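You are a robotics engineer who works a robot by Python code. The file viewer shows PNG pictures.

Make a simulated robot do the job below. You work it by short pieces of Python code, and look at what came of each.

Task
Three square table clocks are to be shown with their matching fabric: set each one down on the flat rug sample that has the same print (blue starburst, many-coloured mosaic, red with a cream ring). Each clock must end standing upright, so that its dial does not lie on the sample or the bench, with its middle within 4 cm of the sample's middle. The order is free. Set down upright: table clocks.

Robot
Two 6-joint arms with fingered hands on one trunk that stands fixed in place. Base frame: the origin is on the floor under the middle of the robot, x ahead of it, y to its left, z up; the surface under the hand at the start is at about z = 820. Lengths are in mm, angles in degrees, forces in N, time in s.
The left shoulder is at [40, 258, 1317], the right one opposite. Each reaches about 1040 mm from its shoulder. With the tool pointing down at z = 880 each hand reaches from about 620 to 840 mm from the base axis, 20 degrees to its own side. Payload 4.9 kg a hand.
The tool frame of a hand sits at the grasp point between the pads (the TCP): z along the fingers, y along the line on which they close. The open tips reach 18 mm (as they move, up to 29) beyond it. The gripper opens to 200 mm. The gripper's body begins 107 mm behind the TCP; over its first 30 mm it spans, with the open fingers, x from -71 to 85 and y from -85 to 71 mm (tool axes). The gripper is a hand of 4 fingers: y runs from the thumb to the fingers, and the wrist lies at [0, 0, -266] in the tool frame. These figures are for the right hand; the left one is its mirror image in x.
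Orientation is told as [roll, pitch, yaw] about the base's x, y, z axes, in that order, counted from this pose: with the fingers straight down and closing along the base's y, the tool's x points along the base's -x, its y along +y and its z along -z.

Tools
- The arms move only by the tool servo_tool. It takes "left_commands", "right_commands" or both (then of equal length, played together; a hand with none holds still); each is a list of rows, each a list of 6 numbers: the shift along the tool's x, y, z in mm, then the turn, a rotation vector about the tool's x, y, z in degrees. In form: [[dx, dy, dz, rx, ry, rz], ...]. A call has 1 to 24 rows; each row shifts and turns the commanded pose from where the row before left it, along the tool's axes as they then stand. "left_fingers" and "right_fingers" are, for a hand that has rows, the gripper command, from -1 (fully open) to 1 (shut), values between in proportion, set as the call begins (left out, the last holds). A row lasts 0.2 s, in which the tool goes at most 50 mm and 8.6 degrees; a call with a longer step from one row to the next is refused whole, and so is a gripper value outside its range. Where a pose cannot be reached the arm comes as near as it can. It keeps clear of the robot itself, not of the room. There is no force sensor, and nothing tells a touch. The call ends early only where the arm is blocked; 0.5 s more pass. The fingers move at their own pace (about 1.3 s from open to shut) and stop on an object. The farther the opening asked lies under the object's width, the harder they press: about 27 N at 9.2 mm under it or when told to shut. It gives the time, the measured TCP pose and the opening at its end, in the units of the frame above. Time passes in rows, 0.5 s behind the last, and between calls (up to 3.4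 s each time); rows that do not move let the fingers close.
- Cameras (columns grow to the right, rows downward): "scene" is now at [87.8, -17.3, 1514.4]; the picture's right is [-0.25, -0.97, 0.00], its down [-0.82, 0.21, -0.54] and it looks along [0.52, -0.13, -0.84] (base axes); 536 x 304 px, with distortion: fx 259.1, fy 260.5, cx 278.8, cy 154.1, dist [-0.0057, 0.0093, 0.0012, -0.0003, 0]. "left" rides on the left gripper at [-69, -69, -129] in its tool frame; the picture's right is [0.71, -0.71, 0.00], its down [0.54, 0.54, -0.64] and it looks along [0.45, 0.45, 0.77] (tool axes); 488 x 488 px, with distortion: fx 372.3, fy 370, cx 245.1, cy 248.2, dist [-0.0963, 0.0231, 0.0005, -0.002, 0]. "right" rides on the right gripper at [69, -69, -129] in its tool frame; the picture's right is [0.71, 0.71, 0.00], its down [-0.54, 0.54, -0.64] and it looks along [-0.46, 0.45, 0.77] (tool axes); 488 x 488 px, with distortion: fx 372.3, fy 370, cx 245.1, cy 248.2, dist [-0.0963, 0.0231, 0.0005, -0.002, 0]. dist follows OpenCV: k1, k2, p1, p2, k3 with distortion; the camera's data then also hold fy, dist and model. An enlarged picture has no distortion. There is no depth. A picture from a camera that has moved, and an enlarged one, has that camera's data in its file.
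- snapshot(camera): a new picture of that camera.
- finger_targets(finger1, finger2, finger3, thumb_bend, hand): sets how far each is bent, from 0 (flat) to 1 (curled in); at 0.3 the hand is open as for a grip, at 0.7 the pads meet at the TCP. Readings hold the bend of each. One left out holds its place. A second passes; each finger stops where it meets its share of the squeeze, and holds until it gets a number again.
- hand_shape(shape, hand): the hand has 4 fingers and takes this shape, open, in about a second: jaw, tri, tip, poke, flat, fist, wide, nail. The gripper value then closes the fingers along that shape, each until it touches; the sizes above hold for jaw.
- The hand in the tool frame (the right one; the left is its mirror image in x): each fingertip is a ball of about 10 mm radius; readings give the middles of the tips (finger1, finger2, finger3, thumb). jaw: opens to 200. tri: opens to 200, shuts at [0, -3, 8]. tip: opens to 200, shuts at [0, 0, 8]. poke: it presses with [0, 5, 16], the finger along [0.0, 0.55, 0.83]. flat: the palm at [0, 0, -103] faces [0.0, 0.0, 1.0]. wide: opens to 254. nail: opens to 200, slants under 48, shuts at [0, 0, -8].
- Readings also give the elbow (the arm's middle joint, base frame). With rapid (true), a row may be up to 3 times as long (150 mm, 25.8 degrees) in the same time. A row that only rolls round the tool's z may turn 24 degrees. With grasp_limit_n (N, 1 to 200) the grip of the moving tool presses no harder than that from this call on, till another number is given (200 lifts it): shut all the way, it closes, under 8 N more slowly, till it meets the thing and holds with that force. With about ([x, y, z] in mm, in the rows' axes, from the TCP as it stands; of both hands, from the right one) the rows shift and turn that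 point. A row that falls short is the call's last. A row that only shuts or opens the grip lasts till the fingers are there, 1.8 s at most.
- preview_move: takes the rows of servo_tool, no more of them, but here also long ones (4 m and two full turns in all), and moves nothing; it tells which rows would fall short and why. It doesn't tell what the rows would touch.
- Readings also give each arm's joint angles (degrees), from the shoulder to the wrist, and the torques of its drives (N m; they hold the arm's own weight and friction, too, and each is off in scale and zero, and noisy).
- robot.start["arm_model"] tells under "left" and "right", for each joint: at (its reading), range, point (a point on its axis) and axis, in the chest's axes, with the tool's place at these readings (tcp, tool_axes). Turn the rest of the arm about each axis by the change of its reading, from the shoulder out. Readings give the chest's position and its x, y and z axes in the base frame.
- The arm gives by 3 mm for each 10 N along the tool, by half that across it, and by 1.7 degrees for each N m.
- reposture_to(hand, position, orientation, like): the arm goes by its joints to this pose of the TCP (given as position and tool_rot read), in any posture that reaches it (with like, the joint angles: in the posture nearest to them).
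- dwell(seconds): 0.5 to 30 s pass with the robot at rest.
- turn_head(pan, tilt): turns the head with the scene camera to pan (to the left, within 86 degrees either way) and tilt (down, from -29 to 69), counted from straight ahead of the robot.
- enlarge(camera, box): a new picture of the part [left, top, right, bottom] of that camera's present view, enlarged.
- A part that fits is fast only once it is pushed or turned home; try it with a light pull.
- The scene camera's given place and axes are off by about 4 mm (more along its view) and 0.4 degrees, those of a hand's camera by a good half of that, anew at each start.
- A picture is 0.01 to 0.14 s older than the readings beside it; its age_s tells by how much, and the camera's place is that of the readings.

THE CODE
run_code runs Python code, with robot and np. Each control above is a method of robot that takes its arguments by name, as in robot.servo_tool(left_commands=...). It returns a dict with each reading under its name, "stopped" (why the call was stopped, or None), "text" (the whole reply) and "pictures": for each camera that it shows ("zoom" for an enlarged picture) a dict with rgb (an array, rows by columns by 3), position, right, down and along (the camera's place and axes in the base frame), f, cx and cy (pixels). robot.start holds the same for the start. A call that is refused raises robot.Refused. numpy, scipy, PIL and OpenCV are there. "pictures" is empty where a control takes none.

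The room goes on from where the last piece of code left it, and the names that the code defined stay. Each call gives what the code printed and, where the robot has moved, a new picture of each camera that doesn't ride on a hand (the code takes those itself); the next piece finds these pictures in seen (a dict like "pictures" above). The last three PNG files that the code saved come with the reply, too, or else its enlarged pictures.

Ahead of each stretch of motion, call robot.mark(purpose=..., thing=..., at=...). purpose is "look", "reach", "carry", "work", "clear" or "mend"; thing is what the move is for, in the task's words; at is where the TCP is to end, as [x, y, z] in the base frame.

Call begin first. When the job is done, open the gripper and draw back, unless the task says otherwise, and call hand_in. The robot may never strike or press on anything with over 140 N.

Request:
begin()

```text
The code runs in /workdir/runs/start0.
t: 0.0
left_position: [444.8, 406.2, 1129.5]
left_tool_rot: [0.0, 0.0, 0.1]
left_finger_gap: 199.7
left_shape: jaw
left_bend: [0.3, 0.3, 0.3, 0.3]
left_fingertips: [[-110.1, -0.7, 8.4], [0.1, 111.0, 8.4], [109.7, 0.0, 7.9], [0.2, -109.8, 7.4]]
left_joint angles: [-7.3, 131.1, 0.0, 121.1, 144.2, -74.7, 136.8]
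left_joint torques: [14.97, 15.14, -1.32, -7.12, 0.15, -0.22, -0.21]
left_elbow: [106.2, 536.2, 1555.7]
right_position: [486.5, -554.6, 1129.4]
right_tool_rot: [0.1, 0.0, -21.3]
right_finger_gap: 199.8
right_shape: jaw
right_bend: [0.3, 0.3, 0.3, 0.3]
right_fingertips: [[109.8, 0.3, 7.5], [0.4, 108.8, 7.7], [-109.3, 0.2, 9.0], [0.7, -110.3, 8.0]]
right_joint angles: [-8.7, 116.1, 0.0, 101.0, -93.0, 91.4, 94.3]
right_joint torques: [12.76, 32.46, -0.15, -7.47, -0.05, -0.16, 0.05]
right_elbow: [95.7, -591.7, 1472.5]
chest position: [-0.4, 0.5, 1316.9]
chest axes: [[1.0, 0.0, 0.0], [0.0, 1.0, 0.0], [0.0, 0.0, 1.0]]
head pan, tilt: [-14.3, 57.6]
at 0 s; pictures: scene
```

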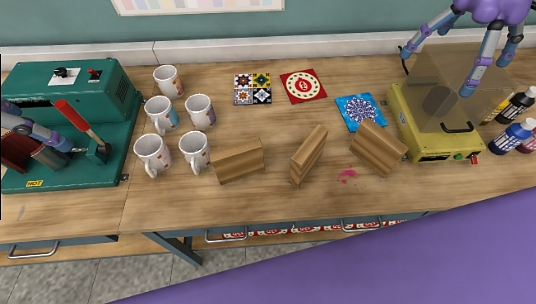

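```python
import numpy as np, cv2
from PIL import Image
print(robot.start.keys())
print(robot.start['arm_model'])
p=robot.start['pictures']['scene']
print({k:v for k,v in p.items() if k!='rgb'})
z1=robot.enlarge(camera='scene',box=[190,50,430,210])
print(z1['text'])
z=z1['pictures']['zoom'];print({k:v for k,v in z.items() if k!='rgb'}, z['rgb'].shape)
Image.fromarray(z['rgb']).save('z1.png')
for c in ['left','right']:
    s=robot.snapshot(camera=c)
    Image.fromarray(s['pictures'][c]['rgb']).save(c+'.png')
```

```text
dict_keys(['stopped', 'text', 't', 'left_position', 'left_tool_rot', 'left_finger_gap', 'left_shape', 'left_bend', 'left_fingertips', 'left_joint angles', 'left_joint torques', 'left_elbow', 'right_position', 'right_tool_rot', 'right_finger_gap', 'right_shape', 'right_bend', 'right_fingertips', 'right_joint angles', 'right_joint torques', 'right_elbow', 'chest position', 'chest axes', 'head pan, tilt', 'pictures', 'arm_model'])
{'left': {'at': [-7.32, 131.12, 0.0, 121.07, 144.23, -74.74, 136.78], 'range': [[-66.0, 170.0], [-23.0, 147.0], [0.0, 0.0], [2.0, 144.0], [-164.0, 164.0], [-164.0, 164.0], [-172.0, 172.0]], 'point': [[40.0, 181.6, 0.0], [40.0, 258.1, 0.0], [49.4, 342.4, 73.0], [103.8, 539.2, 239.2], [225.5, 510.8, 198.6], [443.7, 405.7, 78.1], [443.8, 405.7, 23.1]], 'axis': [[0.0, -1.0, 0.0], [0.9919, 0.0, -0.1274], [0.0, 0.0, 0.0], [-0.096, 0.6577, -0.7472], [-0.8063, 0.3888, 0.4457], [-0.6313, -0.5942, 0.4984], [-0.0024, -0.0004, 1.0]], 'slides': [False, False, False, False, False, False, False], 'tcp': [444.3, 405.8, -187.7], 'tool_axes': [[-1.0, -0.0017, -0.0024], [-0.0017, 1.0, 0.0004], [0.0024, 0.0004, -1.0]]}, 'right': {'at': [-8.7, 116.08, 0.0, 101.0, -93.02, 91.42, 94.33], 'range': [[-66.0, 170.0], [-23.0, 147.0], [0.0, 0.0], [2.0, 144.0],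 [-164.0, 164.0], [-164.0, 164.0], [-172.0, 172.0]], 'point': [[40.0, -181.7, 0.0], [40.0, -258.1, 0.0], [47.5, -358.7, 48.6], [97.2, -593.3, 157.2], [227.4, -600.4, 140.8], [486.5, -554.0, 78.2], [486.5, -554.0, 23.2]], 'axis': [[0.0, -1.0, 0.0], [-0.9885, 0.0, 0.1512], [0.0, 0.0, 0.0], [0.1358, 0.4396, 0.8879], [0.9576, 0.1715, -0.2314], [0.2532, 0.8281, -0.5001], [0.0001, 0.0, -1.0]], 'slides': [False, False, False, False, False, False, False], 'tcp': [486.5, -554.0, -187.6], 'tool_axes': [[-0.9315, 0.3638, -0.0001], [0.3638, 0.9315, 0.0001], [0.0001, 0.0, -1.0]]}}
{'position': array([  87.8,  -17.3, 1514.4]), 'right': array([-0.2466, -0.9691,  0.    ]), 'down': array([-0.8183,  0.2083, -0.5357]), 'along': array([ 0.5191, -0.1321, -0.8444]), 'f': 259.1, 'cx': 278.8, 'cy': 154.1, 'fy': 260.5, 'dist': array([-0.0057,  0.0093,  0.0012, -0.0003,  0.    ]), 'model': 'radial', 'age_s': 0.035}
1.92 times; it has an f, cx and cy of its own
{'position': array([  87.8,  -17.3, 1514.4]), 'right': array([-0.2466, -0.9691,  0.    ]), 'down': array([-0.8183,  0.2083, -0.5357]), 'along': array([ 0.5191, -0.1321, -0.8444]), 'f': 497.7, 'cx': 207.8, 'cy': 199.5, 'age_s': 0.035} (306, 536, 3)
at 0 s; pictures: z1.png, left.png, right.png
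```

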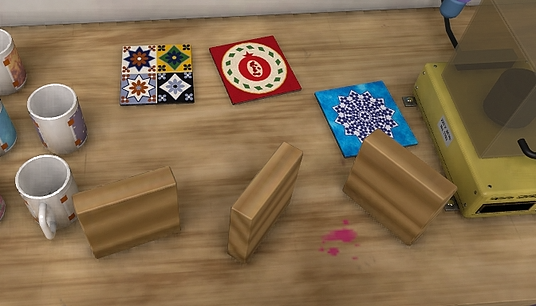

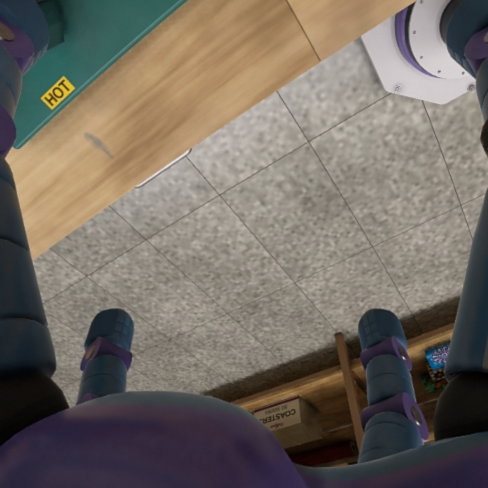

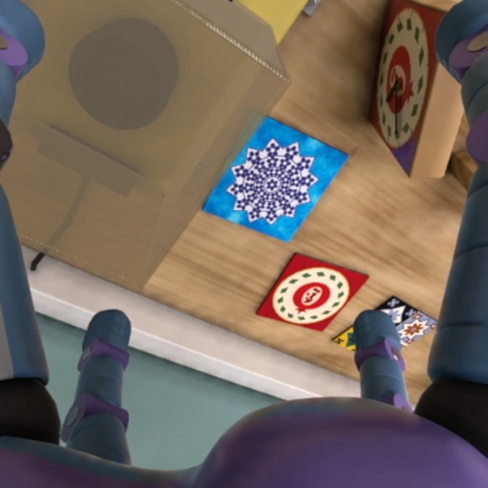

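```python
Z={}
def zoom(cam,box,name,scale=2):
    r=robot.enlarge(camera=cam,box=box)
    z=r['pictures']['zoom']; Z[name]=z
    im=Image.fromarray(z['rgb'])
    if scale!=1: im=im.resize((im.width*scale,im.height*scale),Image.LANCZOS)
    im.save(name+'.png')
    print(name,z['rgb'].shape,z['f'],z['cx'],z['cy'])
    return z
zoom('scene',[195,125,285,195],'c1')
zoom('scene',[265,115,355,195],'c2')
zoom('scene',[330,105,420,185],'c3')
```

```text
c1 (306, 536, 3) 1139.6 438.7 127.4
c2 (306, 536, 3) 997.0 147.7 149.7
c3 (306, 536, 3) 995.0 -102.1 188.3
at 0 s; pictures: c1.png, c2.png, c3.png
```

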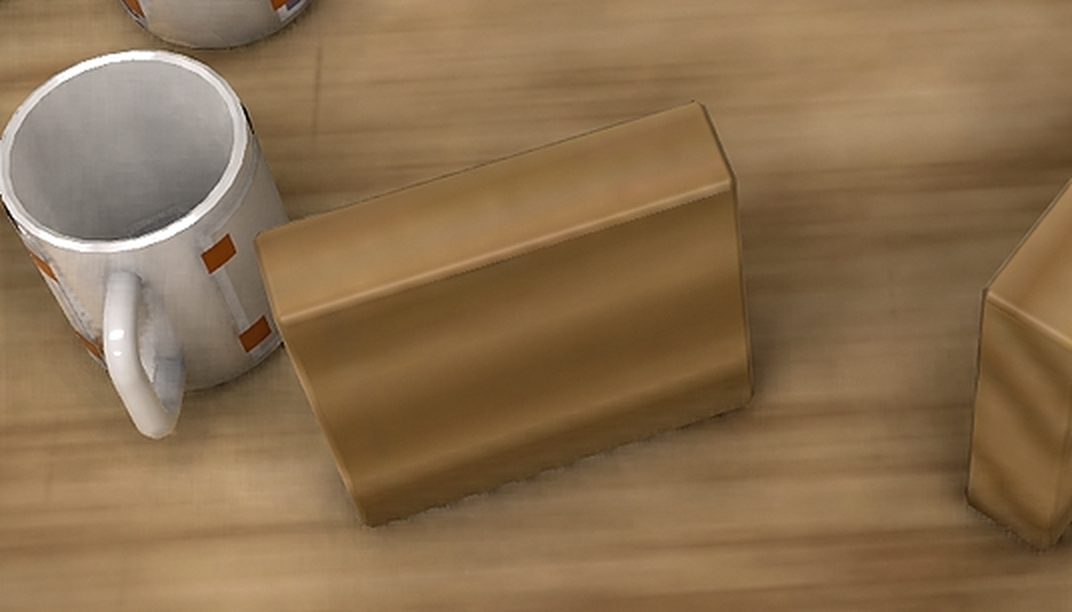

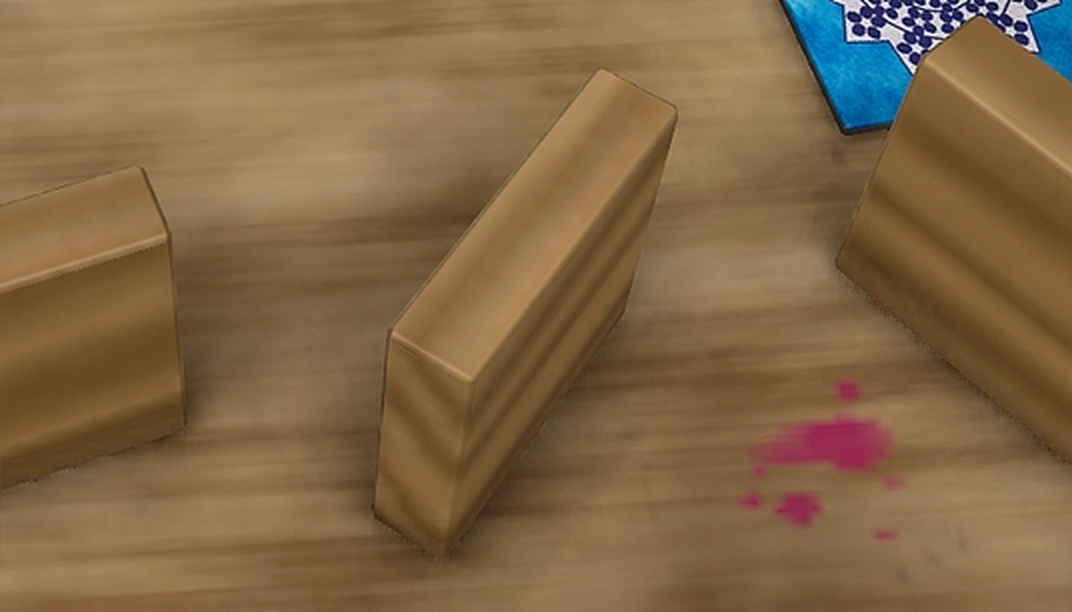

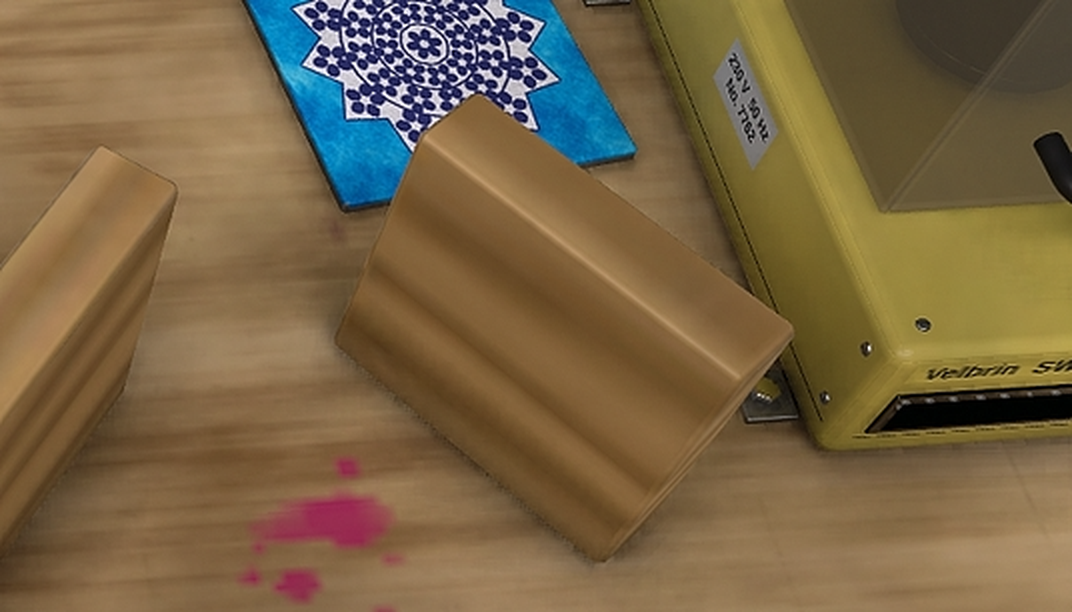

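```python
zoom('scene',[222,58,337,118],'s12')
zoom('scene',[320,80,410,145],'s3')
zoom('right',[328,0,488,220],'r1')
```

```text
s12 (306, 536, 3) 1205.2 264.5 459.5
s3 (306, 536, 3) 1223.5 -139.8 348.9
r1 (488, 488, 3) 748.6 -60.3 545.3
at 0 s; pictures: s12.png, s3.png, r1.png
```

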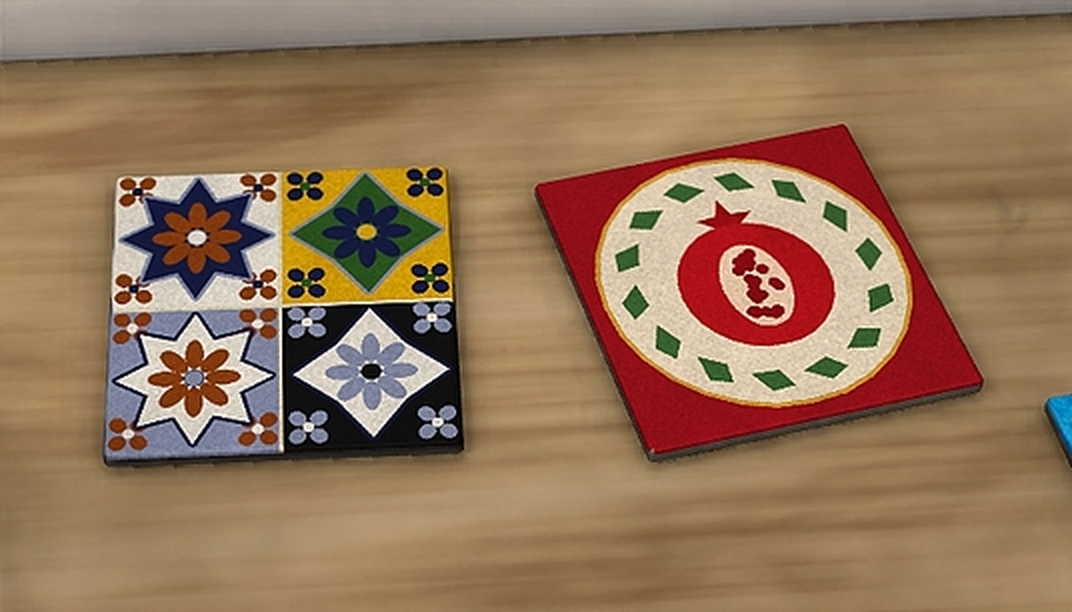

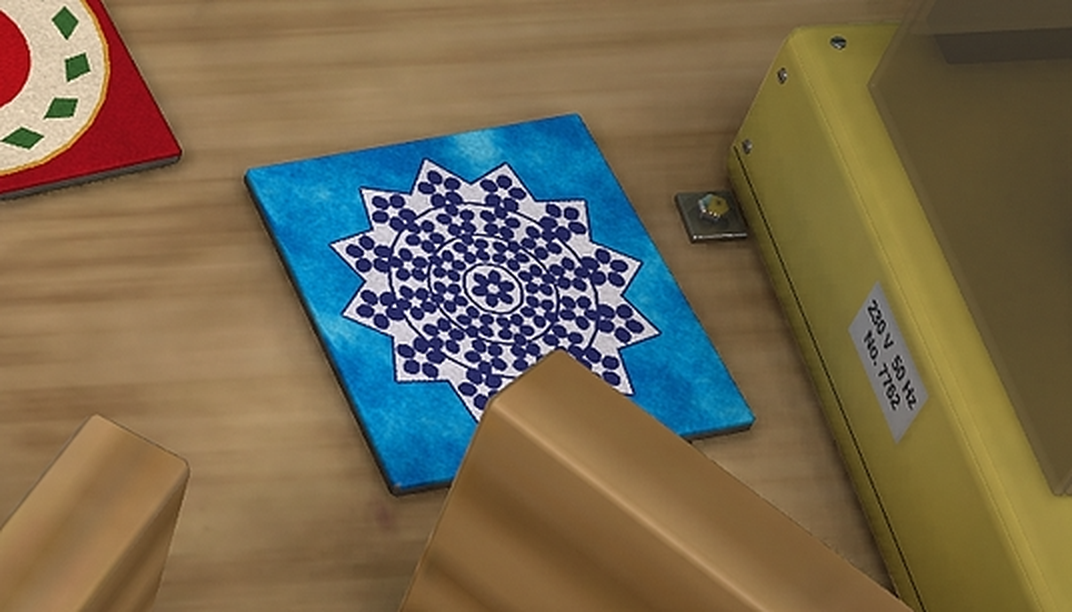

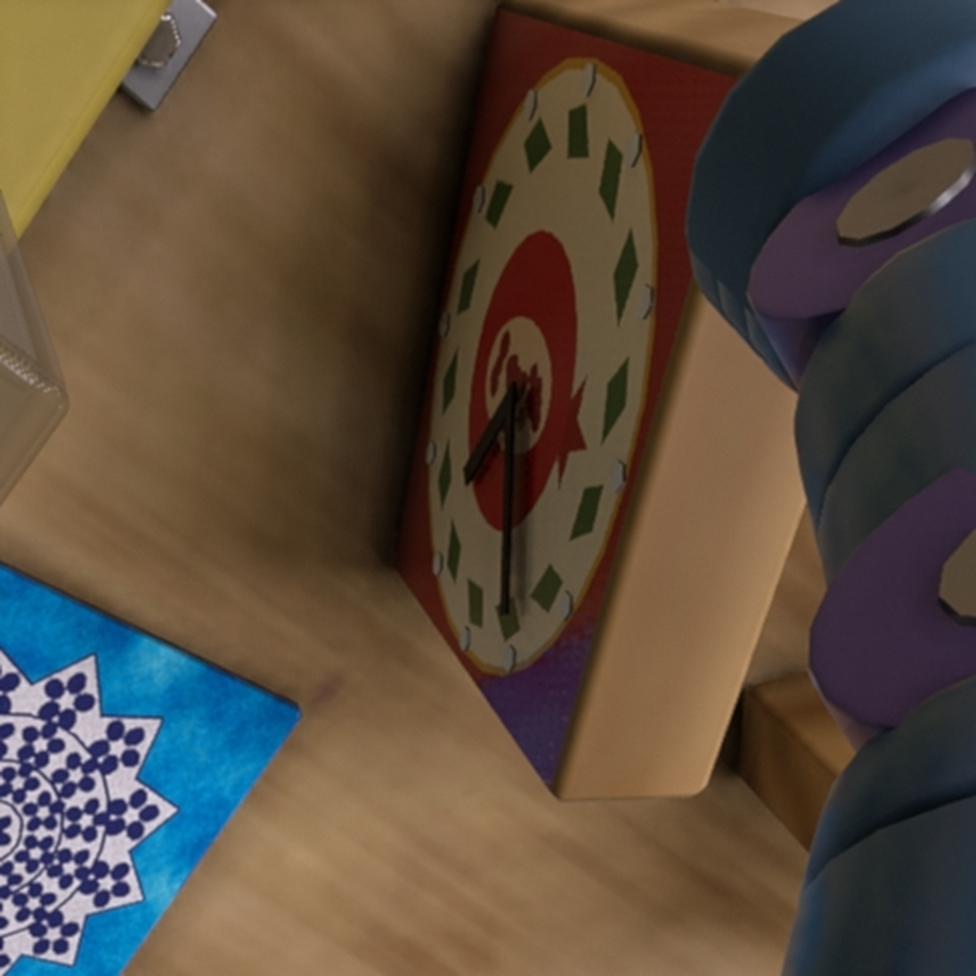

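```python
def ray(z,u,v,scale=1):
    u=(u+0.5)/scale-0.5; v=(v+0.5)/scale-0.5
    if 'dist' in z and z.get('dist') is not None:
        K=np.array([[z['f'],0,z['cx']],[0,z['fy'],z['cy']],[0,0,1]])
        x,y=cv2.undistortPoints(np.array([[[u,v]]],float),K,np.array(z['dist']))[0,0]
    else:
        x=(u-z['cx'])/z['f']; y=(v-z['cy'])/z['f']
    d=np.array(z['along'])+x*np.array(z['right'])+y*np.array(z['down'])
    return np.array(z['position'],float),d/np.linalg.norm(d)
def onz(z,u,v,h,scale=1):
    o,d=ray(z,u,v,scale); return o+d*(h-o[2])/d[2]
def tri(rs):
    A=np.zeros((3,3));b=np.zeros(3)
    for o,d in rs:
        M=np.eye(3)-np.outer(d,d);A+=M;b+=M@o
    x=np.linalg.solve(A,b)
    return x,[np.linalg.norm(np.cross(x-o,d)) for o,d in rs]
def proj(z,P):
    d=np.array(P,float)-z['position']
    x=d@z['right']/(d@z['along']); y=d@z['down']/(d@z['along'])
    if 'dist' in z and z.get('dist') is not None:
        k1,k2,p1,p2,k3=z['dist'];r2=x*x+y*y
        s=1+k1*r2+k2*r2*r2+k3*r2**3
        x,y=x*s+2*p1*x*y+p2*(r2+2*x*x), y*s+p1*(r2+2*y*y)+2*p2*x*y
        return np.array([z['cx']+z['f']*x,z['cy']+z['fy']*y])
    return np.array([z['cx']+z['f']*x,z['cy']+z['f']*y])
np.set_printoptions(precision=1,suppress=True)
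R0=robot.snapshot(camera='right')['pictures']['right']
zoom('right',[190,105,380,340],'r2')
print(R0['position'])
for n,nm,pts in [('s12','mosaic',[(116,171),(448,166),(464,450),(104,460)]),('s12','red',[(535,187),(845,124),(983,382),(650,453)]),('s3','blue',[(246,170),(579,114),(755,419),(394,487)])]:
    P=np.array([onz(Z[n],u,v,825,2) for u,v in pts]); print(nm,P,P.mean(0),[np.linalg.norm(P[i]-P[i-1]).round(1) for i in range(4)])
```

```text
r2 (488, 488, 3) 749.2 160.2 298.4
[ 396.8 -591.9 1258.5]
mosaic [[ 917.   -48.3  825. ]
 [ 885.5 -184.8  825. ]
 [ 726.1 -153.6  825. ]
 [ 755.2  -18.   825. ]] [ 820.9 -101.2  825. ] [np.float64(164.6), np.float64(140.0), np.float64(162.4), np.float64(138.7)]
red [[ 863.8 -217.2  825. ]
 [ 869.4 -355.7  825. ]
 [ 710.9 -360.5  825. ]
 [ 706.9 -222.9  825. ]] [ 787.7 -289.1  825. ] [np.float64(157.0), np.float64(138.6), np.float64(158.6), np.float64(137.7)]
blue [[ 695.9 -381.5  825. ]
 [ 692.1 -519.3  825. ]
 [ 535.2 -515.   825. ]
 [ 538.6 -377.2  825. ]] [ 615.5 -448.2  825. ] [np.float64(157.4), np.float64(137.8), np.float64(157.0), np.float64(137.8)]
at 0 s; pictures: r2.png
```

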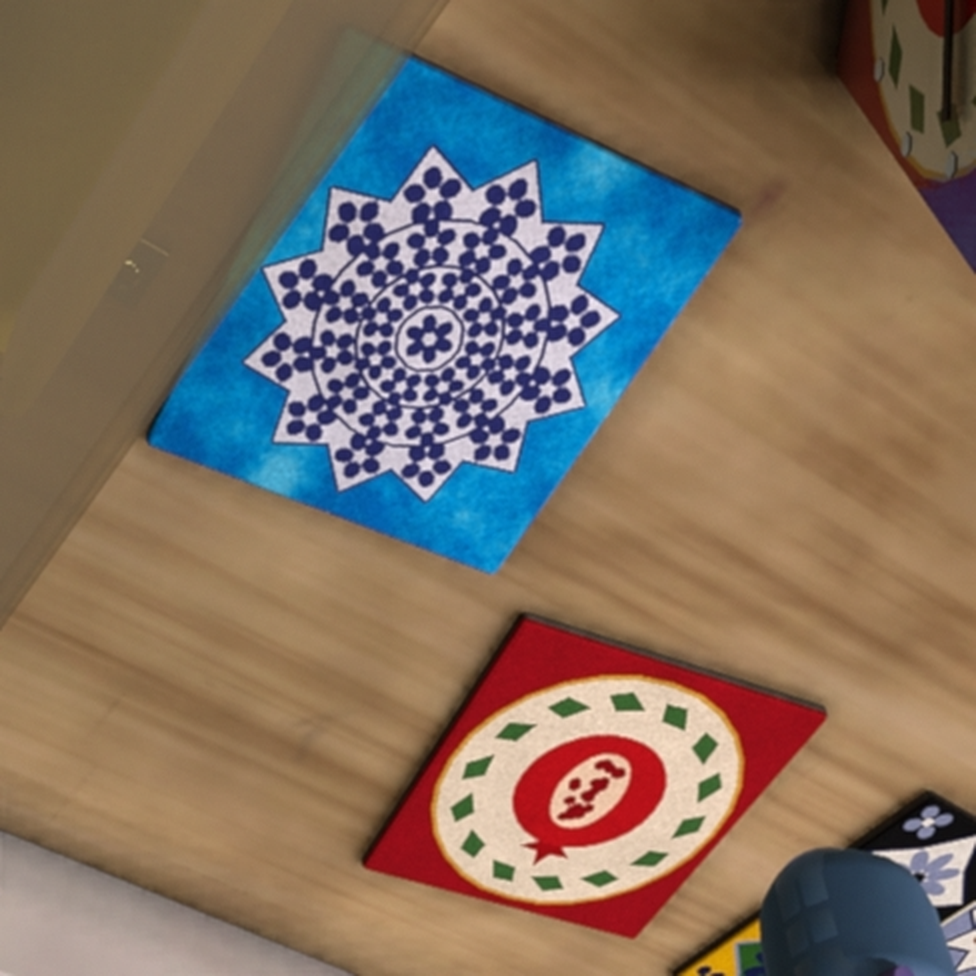

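```python
pairs={'blue_nl':(('s3',394,487),('r2',740,217)),'blue_fl':(('s3',246,170),('r2',493,574)),'blue_fr':(('s3',579,114),('r2',148,440)),'blue_c':(('s3',493,289),('r2',429,339)),
'red_nr':(('s12',983,382),('r2',524,617)),'red_nl':(('s12',650,453),('r2',826,714)),'red_fl':(('s12',535,187),('r2',635,938)),'red_fr':(('s12',845,124),('r2',363,861)),
'C_top_far_dial':(('c3',478,93),('r1',556,798)),'C_top_far_back':(('c3',421,137),('r1',706,794))}
for k,(a,b) in pairs.items():
    print(k,*tri([ray(Z[a[0]],a[1],a[2],2),ray(Z[b[0]],b[1],b[2],2)]))
# clocks
def clock(n,bot,top):
    for h in (820,):
        B=np.array([onz(Z[n],u,v,h,2) for u,v in bot]); print(n,'bottom',B,[np.linalg.norm(B[i]-B[i-1]).round(1) for i in range(1,len(B))])
    for h in (930,940,950,960):
        T=np.array([onz(Z[n],u,v,h,2) for u,v in top]); print(n,h,T[:,:2].tolist().__repr__()[:0],T[:,:2].ravel(),T.mean(0),[np.linalg.norm(T[i]-T[i-1]).round(1) for i in range(4)])
clock('c1',[(366,527),(753,403)],[(281,322),(735,183),(700,99),(253,235)])
clock('c2',[(373,514),(443,558),(626,313)],[(388,333),(472,383),(680,108),(602,67)])
clock('c3',[(334,342),(601,564)],[(421,137),(730,387),(797,332),(478,91)])
```

```text
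blue_nl [ 541.9 -382.3  815.6] [np.float64(2.535210941750987), np.float64(2.535210941751086)]
blue_fl [ 702.3 -386.2  815.8] [np.float64(1.3639361315530534), np.float64(1.363936131553054)]
blue_fr [ 699.1 -526.8  813.9] [np.float64(2.0411444578574267), np.float64(2.041144457857518)]
blue_c [ 620.2 -454.1  816.7] [np.float64(1.707465186343655), np.float64(1.7074651863436794)]
red_nr [ 717.  -364.8  815.8] [np.float64(1.650023205653418), np.float64(1.6500232056533461)]
red_nl [ 712.8 -225.3  816.4] [np.float64(1.3736690348223755), np.float64(1.373669034822409)]
red_fl [ 872.4 -219.5  816.4] [np.float64(0.7133309335630484), np.float64(0.7133309335631022)]
red_fr [ 878.1 -360.2  814.2] [np.float64(2.362510748592998), np.float64(2.3625107485931576)]
C_top_far_dial [ 491.3 -379.8  950.7] [np.float64(1.0969268398455296), np.float64(1.0969268398455836)]
C_top_far_back [ 476.2 -350.   952.2] [np.float64(1.0695456430284132), np.float64(1.069545643028347)]
c1 bottom [[452.4  67.1 820. ]
 [466.6 -69.  820. ]] [np.float64(136.9)]
c1 930  [468.1  69.5 483.7 -72.4 517.9 -68.5 501.2  74.4] [492.7   0.8 930. ] [np.float64(33.5), np.float64(142.7), np.float64(34.5), np.float64(143.9)]
c1 940  [461.6  68.  476.9 -71.4 510.6 -67.6 494.2  72.8] [485.8   0.5 940. ] [np.float64(32.9), np.float64(140.3), np.float64(33.9), np.float64(141.4)]
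c1 950  [455.1  66.6 470.1 -70.5 503.2 -66.7 487.1  71.3] [478.9   0.2 950. ] [np.float64(32.3), np.float64(137.9), np.float64(33.3), np.float64(138.9)]
c1 960  [448.6  65.1 463.4 -69.5 495.9 -65.9 480.   69.7] [472.   -0.2 960. ] [np.float64(31.7), np.float64(135.4), np.float64(32.7), np.float64(136.5)]
c2 bottom [[ 412.5 -130.6  820. ]
 [ 388.  -151.5  820. ]
 [ 475.1 -255.7  820. ]] [np.float64(32.2), np.float64(135.8)]
c2 930  [ 426.2 -136.1  400.1 -158.2  493.5 -267.   519.  -245.4] [ 459.7 -201.7  930. ] [np.float64(143.4), np.float64(34.2), np.float64(143.4), np.float64(33.4)]
c2 940  [ 420.4 -134.   394.8 -155.8  486.5 -262.8  511.6 -241.5] [ 453.3 -198.5  940. ] [np.float64(140.9), np.float64(33.6), np.float64(140.9), np.float64(32.9)]
c2 950  [ 414.6 -132.   389.4 -153.4  479.6 -258.5  504.2 -237.6] [ 447.  -195.4  950. ] [np.float64(138.5), np.float64(33.1), np.float64(138.5), np.float64(32.3)]
c2 960  [ 408.8 -130.   384.1 -151.   472.6 -254.2  496.8 -233.7] [ 440.6 -192.2  960. ] [np.float64(136.0), np.float64(32.5), np.float64(136.0), np.float64(31.7)]
c3 bottom [[ 476.1 -348.   820. ]
 [ 353.6 -408.8  820. ]] [np.float64(136.7)]
c3 930  [ 492.8 -363.1  363.3 -421.4  378.3 -455.6  508.4 -393.5] [ 435.7 -408.4  930. ] [np.float64(34.1), np.float64(142.0), np.float64(37.3), np.float64(144.2)]
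c3 940  [ 485.9 -357.2  358.6 -414.5  373.3 -448.1  501.2 -387.1] [ 429.7 -401.7  940. ] [np.float64(33.6), np.float64(139.6), np.float64(36.6), np.float64(141.7)]
c3 950  [ 479.  -351.3  353.9 -407.6  368.3 -440.6  494.  -380.6] [ 423.8 -395.   950. ] [np.float64(33.0), np.float64(137.2), np.float64(36.0), np.float64(139.2)]
c3 960  [ 472.  -345.4  349.2 -400.7  363.3 -433.1  486.8 -374.2] [ 417.8 -388.3  960. ] [np.float64(32.4), np.float64(134.7), np.float64(35.4), np.float64(136.8)]
at 0 s; pictures: none, as the robot has not moved
```

```python
zoom('scene',[370,20,536,180],'mach',scale=3)
zoom('scene',[120,55,280,195],'mugs',scale=3)
zoom('right',[0,0,330,330],'r3')
```

```text
mach (306, 536, 3) 497.2 5.2 256.7
mugs (306, 536, 3) 568.8 441.0 216.9
r3 (488, 488, 3) 511.5 363.3 370.1
at 0 s; pictures: mach.png, mugs.png, r3.png
```

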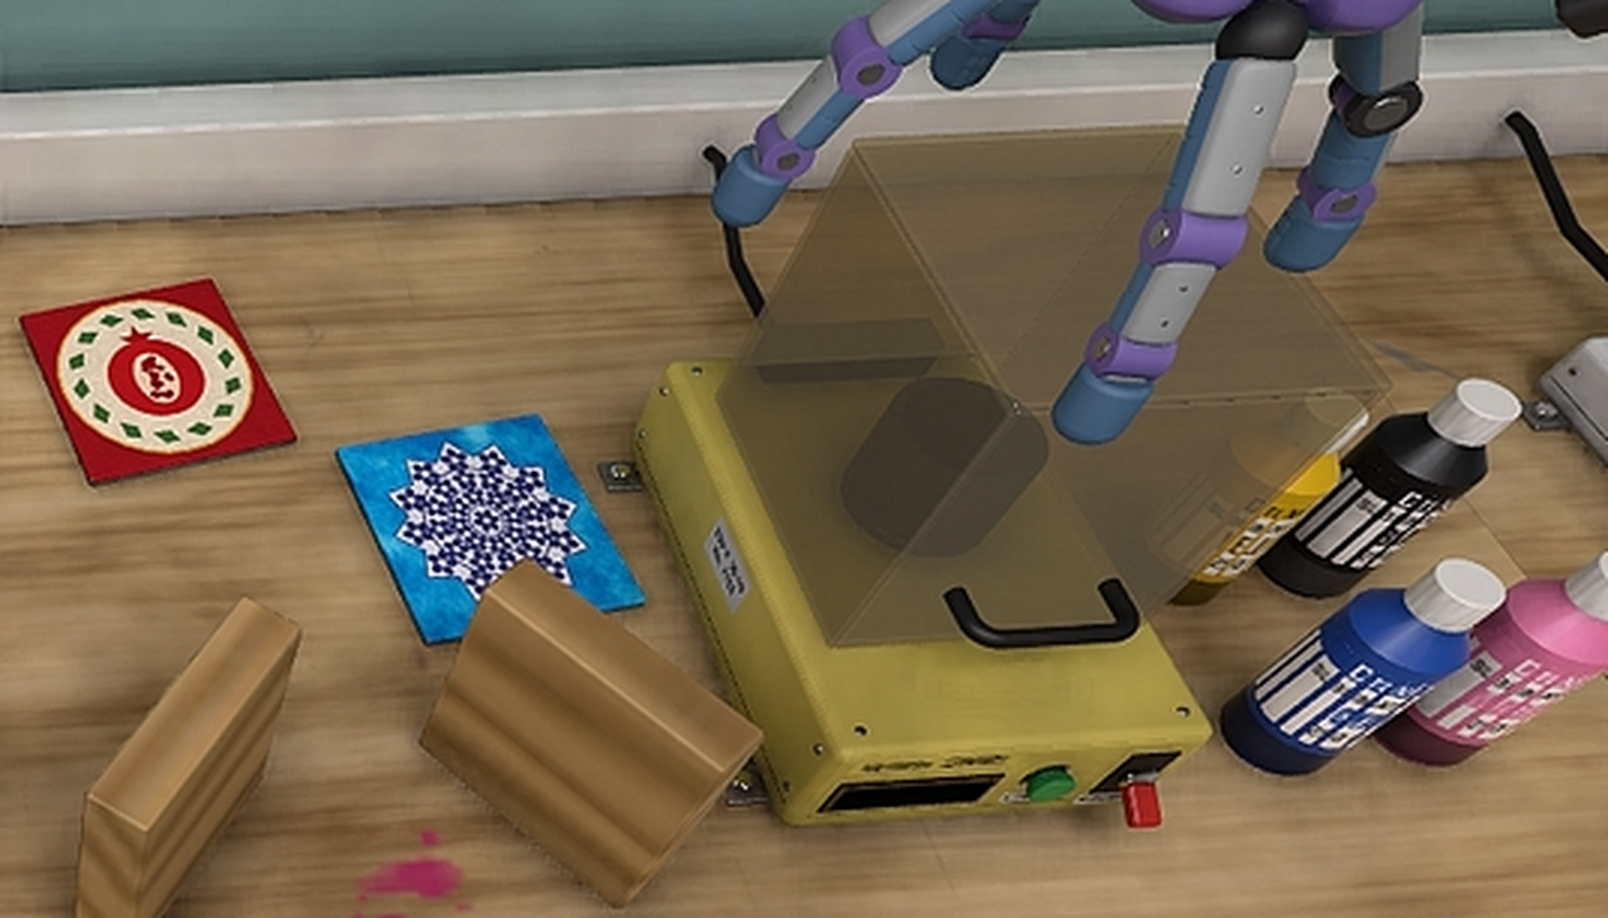

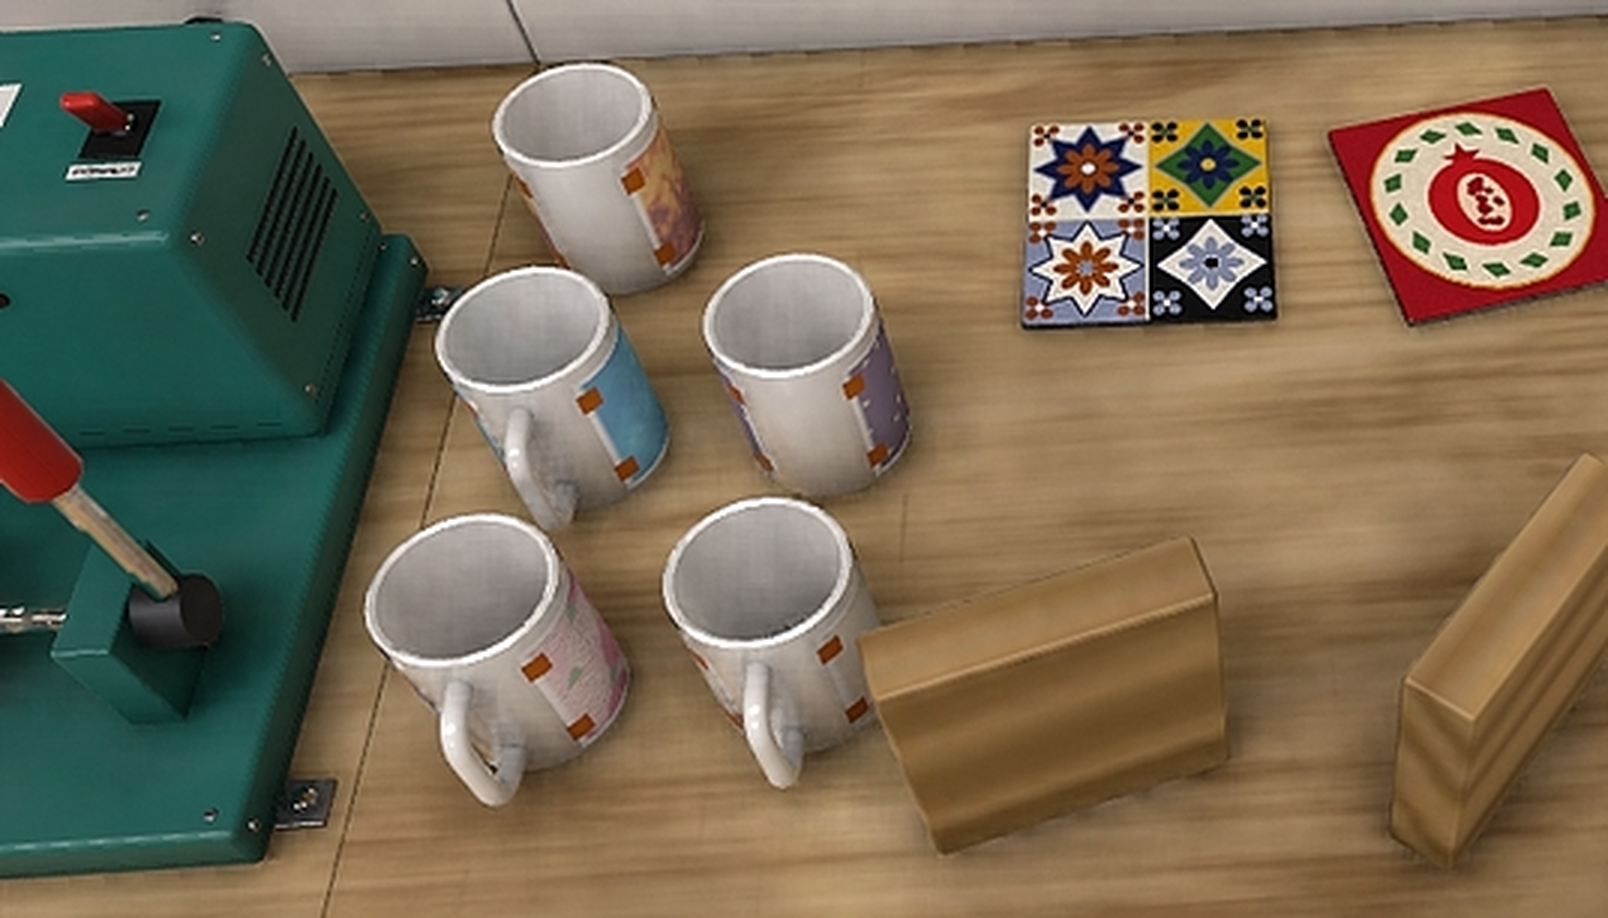

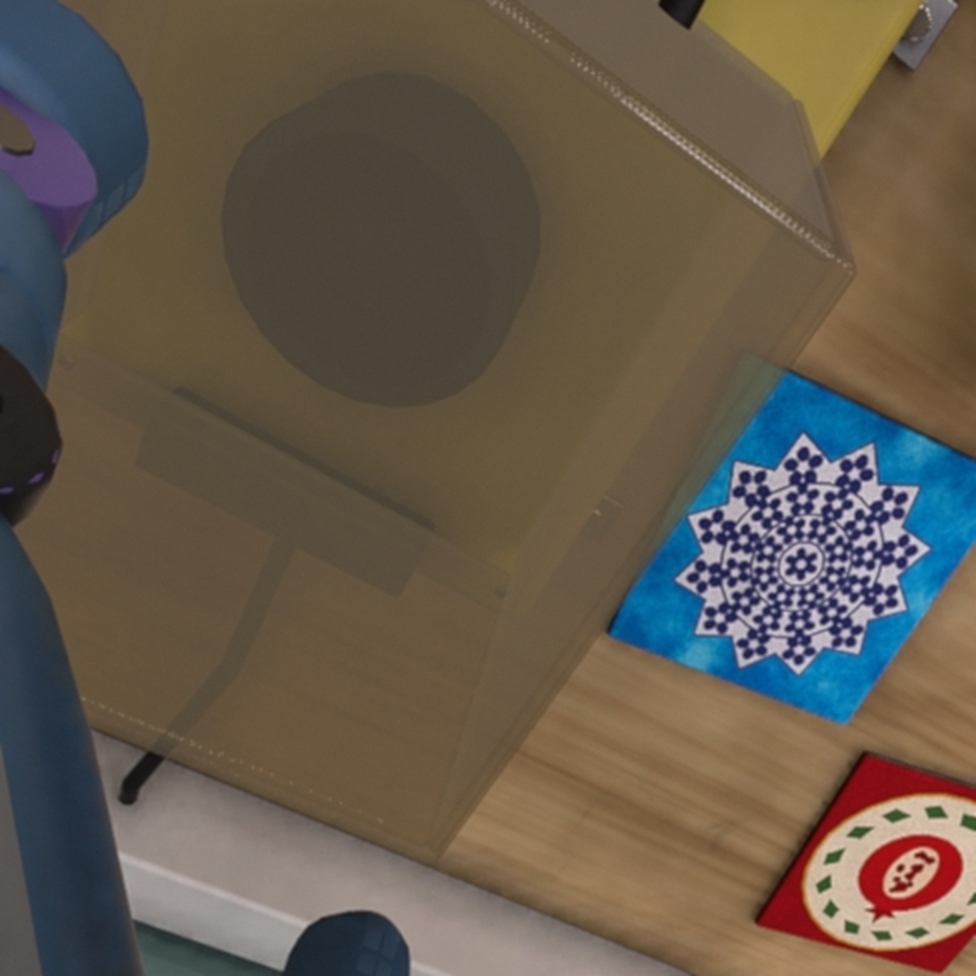

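```python
for k,(a,b) in {'hood top near-left':((1018,408),(853,268)),'hood top far-left':((855,143),(440,858)),'hood bottom near-left':((832,645),(800,103))}.items():
    print(k,*tri([ray(Z['mach'],*a,3),ray(Z['r3'],*b,2)]))
print('hood top near-right',onz(Z['mach'],1392,385,1060,3))
print('mach base',onz(Z['mach'],785,822,820,3),onz(Z['mach'],635,455,820,3))
print('back edge',onz(Z['mach'],0,225,820,3),onz(Z['mach'],650,195,820,3),onz(Z['mugs'],900,45,820,3))
for nm,(u,v),(ul,vl),(ur,vr) in [('m1',(760,572),(665,580),(855,562)),('m2',(790,315),(704,322),(876,308)),('m3',(463,590),(366,600),(560,580))]:
    for h in (915,925):
        print(nm,h,onz(Z['mugs'],u,v,h,3),np.linalg.norm(onz(Z['mugs'],ul,vl,h,3)-onz(Z['mugs'],ur,vr,h,3)))
print('m1 base front',onz(Z['mugs'],815,752,820,3),'m2 base front',onz(Z['mugs'],835,493,820,3),onz(Z['mugs'],790,378,915,3))

from scipy.spatial.transform import Rotation as Rot
from scipy.optimize import least_squares
AM=robot.start['arm_model']; CH=np.array(robot.start['chest position'])
R_DOWN=np.diag([-1.,1,-1])
def Rtool(rpy): return Rot.from_euler('xyz',rpy,degrees=True).as_matrix()@R_DOWN
def fk(hand,q):
    m=AM[hand]; R=np.eye(3); t=np.zeros(3); pts=[]
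    for i in range(7):
        a=np.array(m['axis'][i]);p=np.array(m['point'][i])
        pts.append(R@p+t+CH)
        if np.linalg.norm(a)<.5: continue
        Ri=Rot.from_rotvec(a/np.linalg.norm(a)*np.radians(q[i]-m['at'][i])).as_matrix()
        t=R@(p-Ri@p)+t; R=R@Ri
    return R@np.array(m['tcp'])+t+CH, R@np.array(m['tool_axes']).T, pts
def ik(hand,P,Rt,q0):
    idx=[0,1,3,4,5,6]
    def f(x):
        q=np.zeros(7);q[idx]=x
        p,R,_=fk(hand,q)
        return np.r_[p-P,Rot.from_matrix(R@Rt.T).as_rotvec()*300]
    s=least_squares(f,np.array(q0,float)[idx]); q=np.zeros(7);q[idx]=s.x
    return q,np.linalg.norm(s.fun)
def pathik(hand,q,poses,n=8):
    p0,R0_,_=fk(hand,q)
    for P,rpy in poses:
        Rt=Rtool(rpy); rv=Rot.from_matrix(Rt@R0_.T).as_rotvec()
        for s in np.linspace(0,1,n+1)[1:]:
            q,e=ik(hand,p0+(np.array(P)-p0)*s,Rot.from_rotvec(rv*s).as_matrix()@R0_,q)
        rg=np.array(AM[hand]['range']); bad=[i for i in range(7) if i!=2 and not rg[i,0]<=q[i]<=rg[i,1]]
        print(P,rpy,q,round(e,1),'BAD' if bad else '',bad,'elbow',fk(hand,q)[2][3])
        p0,R0_=np.array(P,float),Rt
    return q
qR=robot.start['right_joint angles'];qL=robot.start['left_joint angles']
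print(fk('right',qR)[:2],Rtool(robot.start['right_tool_rot']))
pathik('right',qR,[([424,-395,1000],[0,0,24]),([424,-395,915],[0,0,24]),([788,-290,920],[0,0,0]),([447,-195,915],[0,0,-50]),([616,-448,920],[0,0,-45]),([479,0,915],[0,0,6]),([821,-101,920],[0,0,-11])])
pathik('left',qL,[([479,0,1000],[0,0,6]),([479,0,915],[0,0,6]),([821,-101,920],[0,0,-11])])
```

```text
hood top near-left [ 438.5 -548.3 1059.5] [np.float64(1.343463942883794), np.float64(1.3434639428836317)]
hood top far-left [ 622.8 -581.2 1058.2] [np.float64(0.33153581138686455), np.float64(0.3315358113870417)]
hood bottom near-left [ 438.7 -548.7  890.6] [np.float64(3.1996787029699902), np.float64(3.199678702969835)]
hood top near-right [ 412.  -712.4 1060. ]
mach base [ 380.9 -519.8  820. ] [ 648.6 -566.5  820. ]
back edge [ 967.7 -228.9  820. ] [ 883.4 -697.1  820. ] [1013.    19.5  820. ]
m1 915 [555.1 113.3 915. ] 80.36968168521396
m1 925 [547.3 111.1 925. ] 79.0288461549301
m2 915 [702.6  88.2 915. ] 80.78285099523877
m2 925 [692.4  86.5 925. ] 79.43512241673963
m3 915 [576.8 236.5 915. ] 80.4729339691124
m3 925 [568.7 232.3 925. ] 79.13037584483624
m1 base front [519.5 116.9 820. ] m2 base front [669.7  93.  820. ] [662.7  91.6 915. ]
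(array([ 486.2, -553.5, 1129.4]), array([[-0.9,  0.4,  0. ],
       [ 0.4,  0.9, -0. ],
       [-0. ,  0. , -1. ]])) [[-0.9  0.4  0. ]
 [ 0.4  0.9  0. ]
 [ 0.   0.  -1. ]]
[424, -395, 1000] [0, 0, 24] [-22.1 125.3   0.  125.6 -90.3  60.6  86.8] 0.0  [] elbow [ 151.2 -562.1 1504.4]
[424, -395, 915] [0, 0, 24] [-38.  133.3   0.  122.2 -88.2  41.8  96.5] 0.0  [] elbow [ 222.9 -529.3 1498.3]
[788, -290, 920] [0, 0, 0] [-83.9 177.5   0.   31.  -21.9  76.8  66. ] 0.0 BAD [0, 1] elbow [ 413.8 -274.1 1323.8]
[447, -195, 915] [0, 0, -50] [-43.6 198.9   0.  121.6  41.1  21.8 102.8] 0.0 BAD [1] elbow [ 306.8 -136.5 1549.9]
[616, -448, 920] [0, 0, -45] [-57.  155.2   0.   83.  -33.   45.8 118.4] 0.0 BAD [1] elbow [ 341.7 -414.1 1473.8]
[479, 0, 915] [0, 0, 6] [-39.1 236.3   0.  103.9  54.   51.6  53.8] 0.0 BAD [1] elbow [ 195.5   53.  1456.7]
[821, -101, 920] [0, 0, -11] [-94.6 191.2   0.    9.7 -26.   86.2  87.3] 25.6 BAD [0, 1] elbow [ 401.8 -185.  1254.8]
[479, 0, 1000] [0, 0, 6] [-23.7 243.4   0.  106.8 270.8 -70.3  98. ] 0.0 BAD [1, 4] elbow [ 136.7  -75.1 1456.7]
[479, 0, 915] [0, 0, 6] [-39.1 236.5   0.  103.8 261.3 -51.8  93.2] 0.0 BAD [1, 4] elbow [ 194.9  -52.5 1456.1]
[821, -101, 920] [0, 0, -11] [-94.7 204.5   0.    9.7 200.4 -79.2 126.4] 73.1 BAD [0, 1, 4] elbow [ 375.4  104.1 1256.2]
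at 0 s; pictures: none, as the robot has not moved
```

```python
for hand in ['right','left']:
    p,R,pts=fk(hand,np.zeros(7)); print(hand,p,R,np.array(pts))
    m=AM[hand]; A=np.array(m['axis']); print(A[4]@A[5],A[5]@A[6],A[3]@A[4])
rng=np.random.default_rng(0)
IDX=[0,1,3,4,5,6]
def allik(hand,P,Rt,n=14,lim=True):
    rg=np.array(AM[hand]['range']); sols=[]
    for k in range(n):
        q0=rng.uniform(rg[:,0],rg[:,1])
        def f(x):
            q=np.zeros(7);q[IDX]=x
            p,R,_=fk(hand,q)
            return np.r_[p-P,Rot.from_matrix(R@Rt.T).as_rotvec()*300]
        s=least_squares(f,q0[IDX],bounds=(rg[IDX,0],rg[IDX,1]),max_nfev=60)
        if np.linalg.norm(s.fun)<2:
            q=np.zeros(7);q[IDX]=s.x
            if not any(np.abs(q-x).max()<3 for x in sols): sols.append(q)
    return sols
import time;t0=time.time()
for P,rpy in [([788,-290,930],[0,0,0]),([616,-448,930],[0,0,0]),([821,-101,930],[0,0,0]),([424,-395,925],[0,0,26]),([447,-195,925],[0,0,-50])]:
    print(P,allik('right',np.array(P),Rtool(rpy)))
print(time.time()-t0)
```

```text
right [  39.7 -257.5  280.1] [[ 0.  1.  0.]
 [ 1. -0.  0.]
 [ 0.  0. -1.]] [[  39.6 -181.2 1316.9]
 [  39.6 -257.6 1316.9]
 [  39.7 -257.5 1204.9]
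 [  72.4 -257.6  943.7]
 [  39.6 -257.6  816.4]
 [  39.7 -257.5  545.9]
 [  39.7 -257.5  490.9]]
0.50020661 0.50012532 -2.6579999999998766e-05
left [ 39.9 258.7 280.2] [[-0.  1. -0.]
 [ 1.  0.  0.]
 [ 0.  0. -1.]] [[  39.6  182.1 1316.9]
 [  39.6  258.6 1316.9]
 [  39.6  258.6 1205. ]
 [  72.4  258.6  943.8]
 [  39.7  258.6  816.5]
 [  39.8  258.7  546. ]
 [  39.8  258.7  491. ]]
0.50012911 0.5001528000000001 9.151999999997463e-05
[788, -290, 930] [array([ 64.1,   2.6,   0. ,  32.3, 140.8, 118.9,  47.5]), array([  64.1,    2.6,    0. ,   32.3,   41.4, -118.9,  -51.9])]
[616, -448, 930] [array([  32. ,   25. ,    0. ,   83.5,   91.5, -157.1,  -25.1]), array([ 32. ,  25. ,   0. ,  83.5, 135.6, 157.1,  19. ])]
[821, -101, 930] []
[424, -395, 925] [array([-36.1, 132.2,   0. , 122.8, -88.5,  44.1,  93.3]), array([  -0.3,   47.9,    0. ,  122.8,  109.9, -144.4,  -33.2])]
[447, -195, 925] []
2.2603859901428223
at 0 s; pictures: none, as the robot has not moved
```

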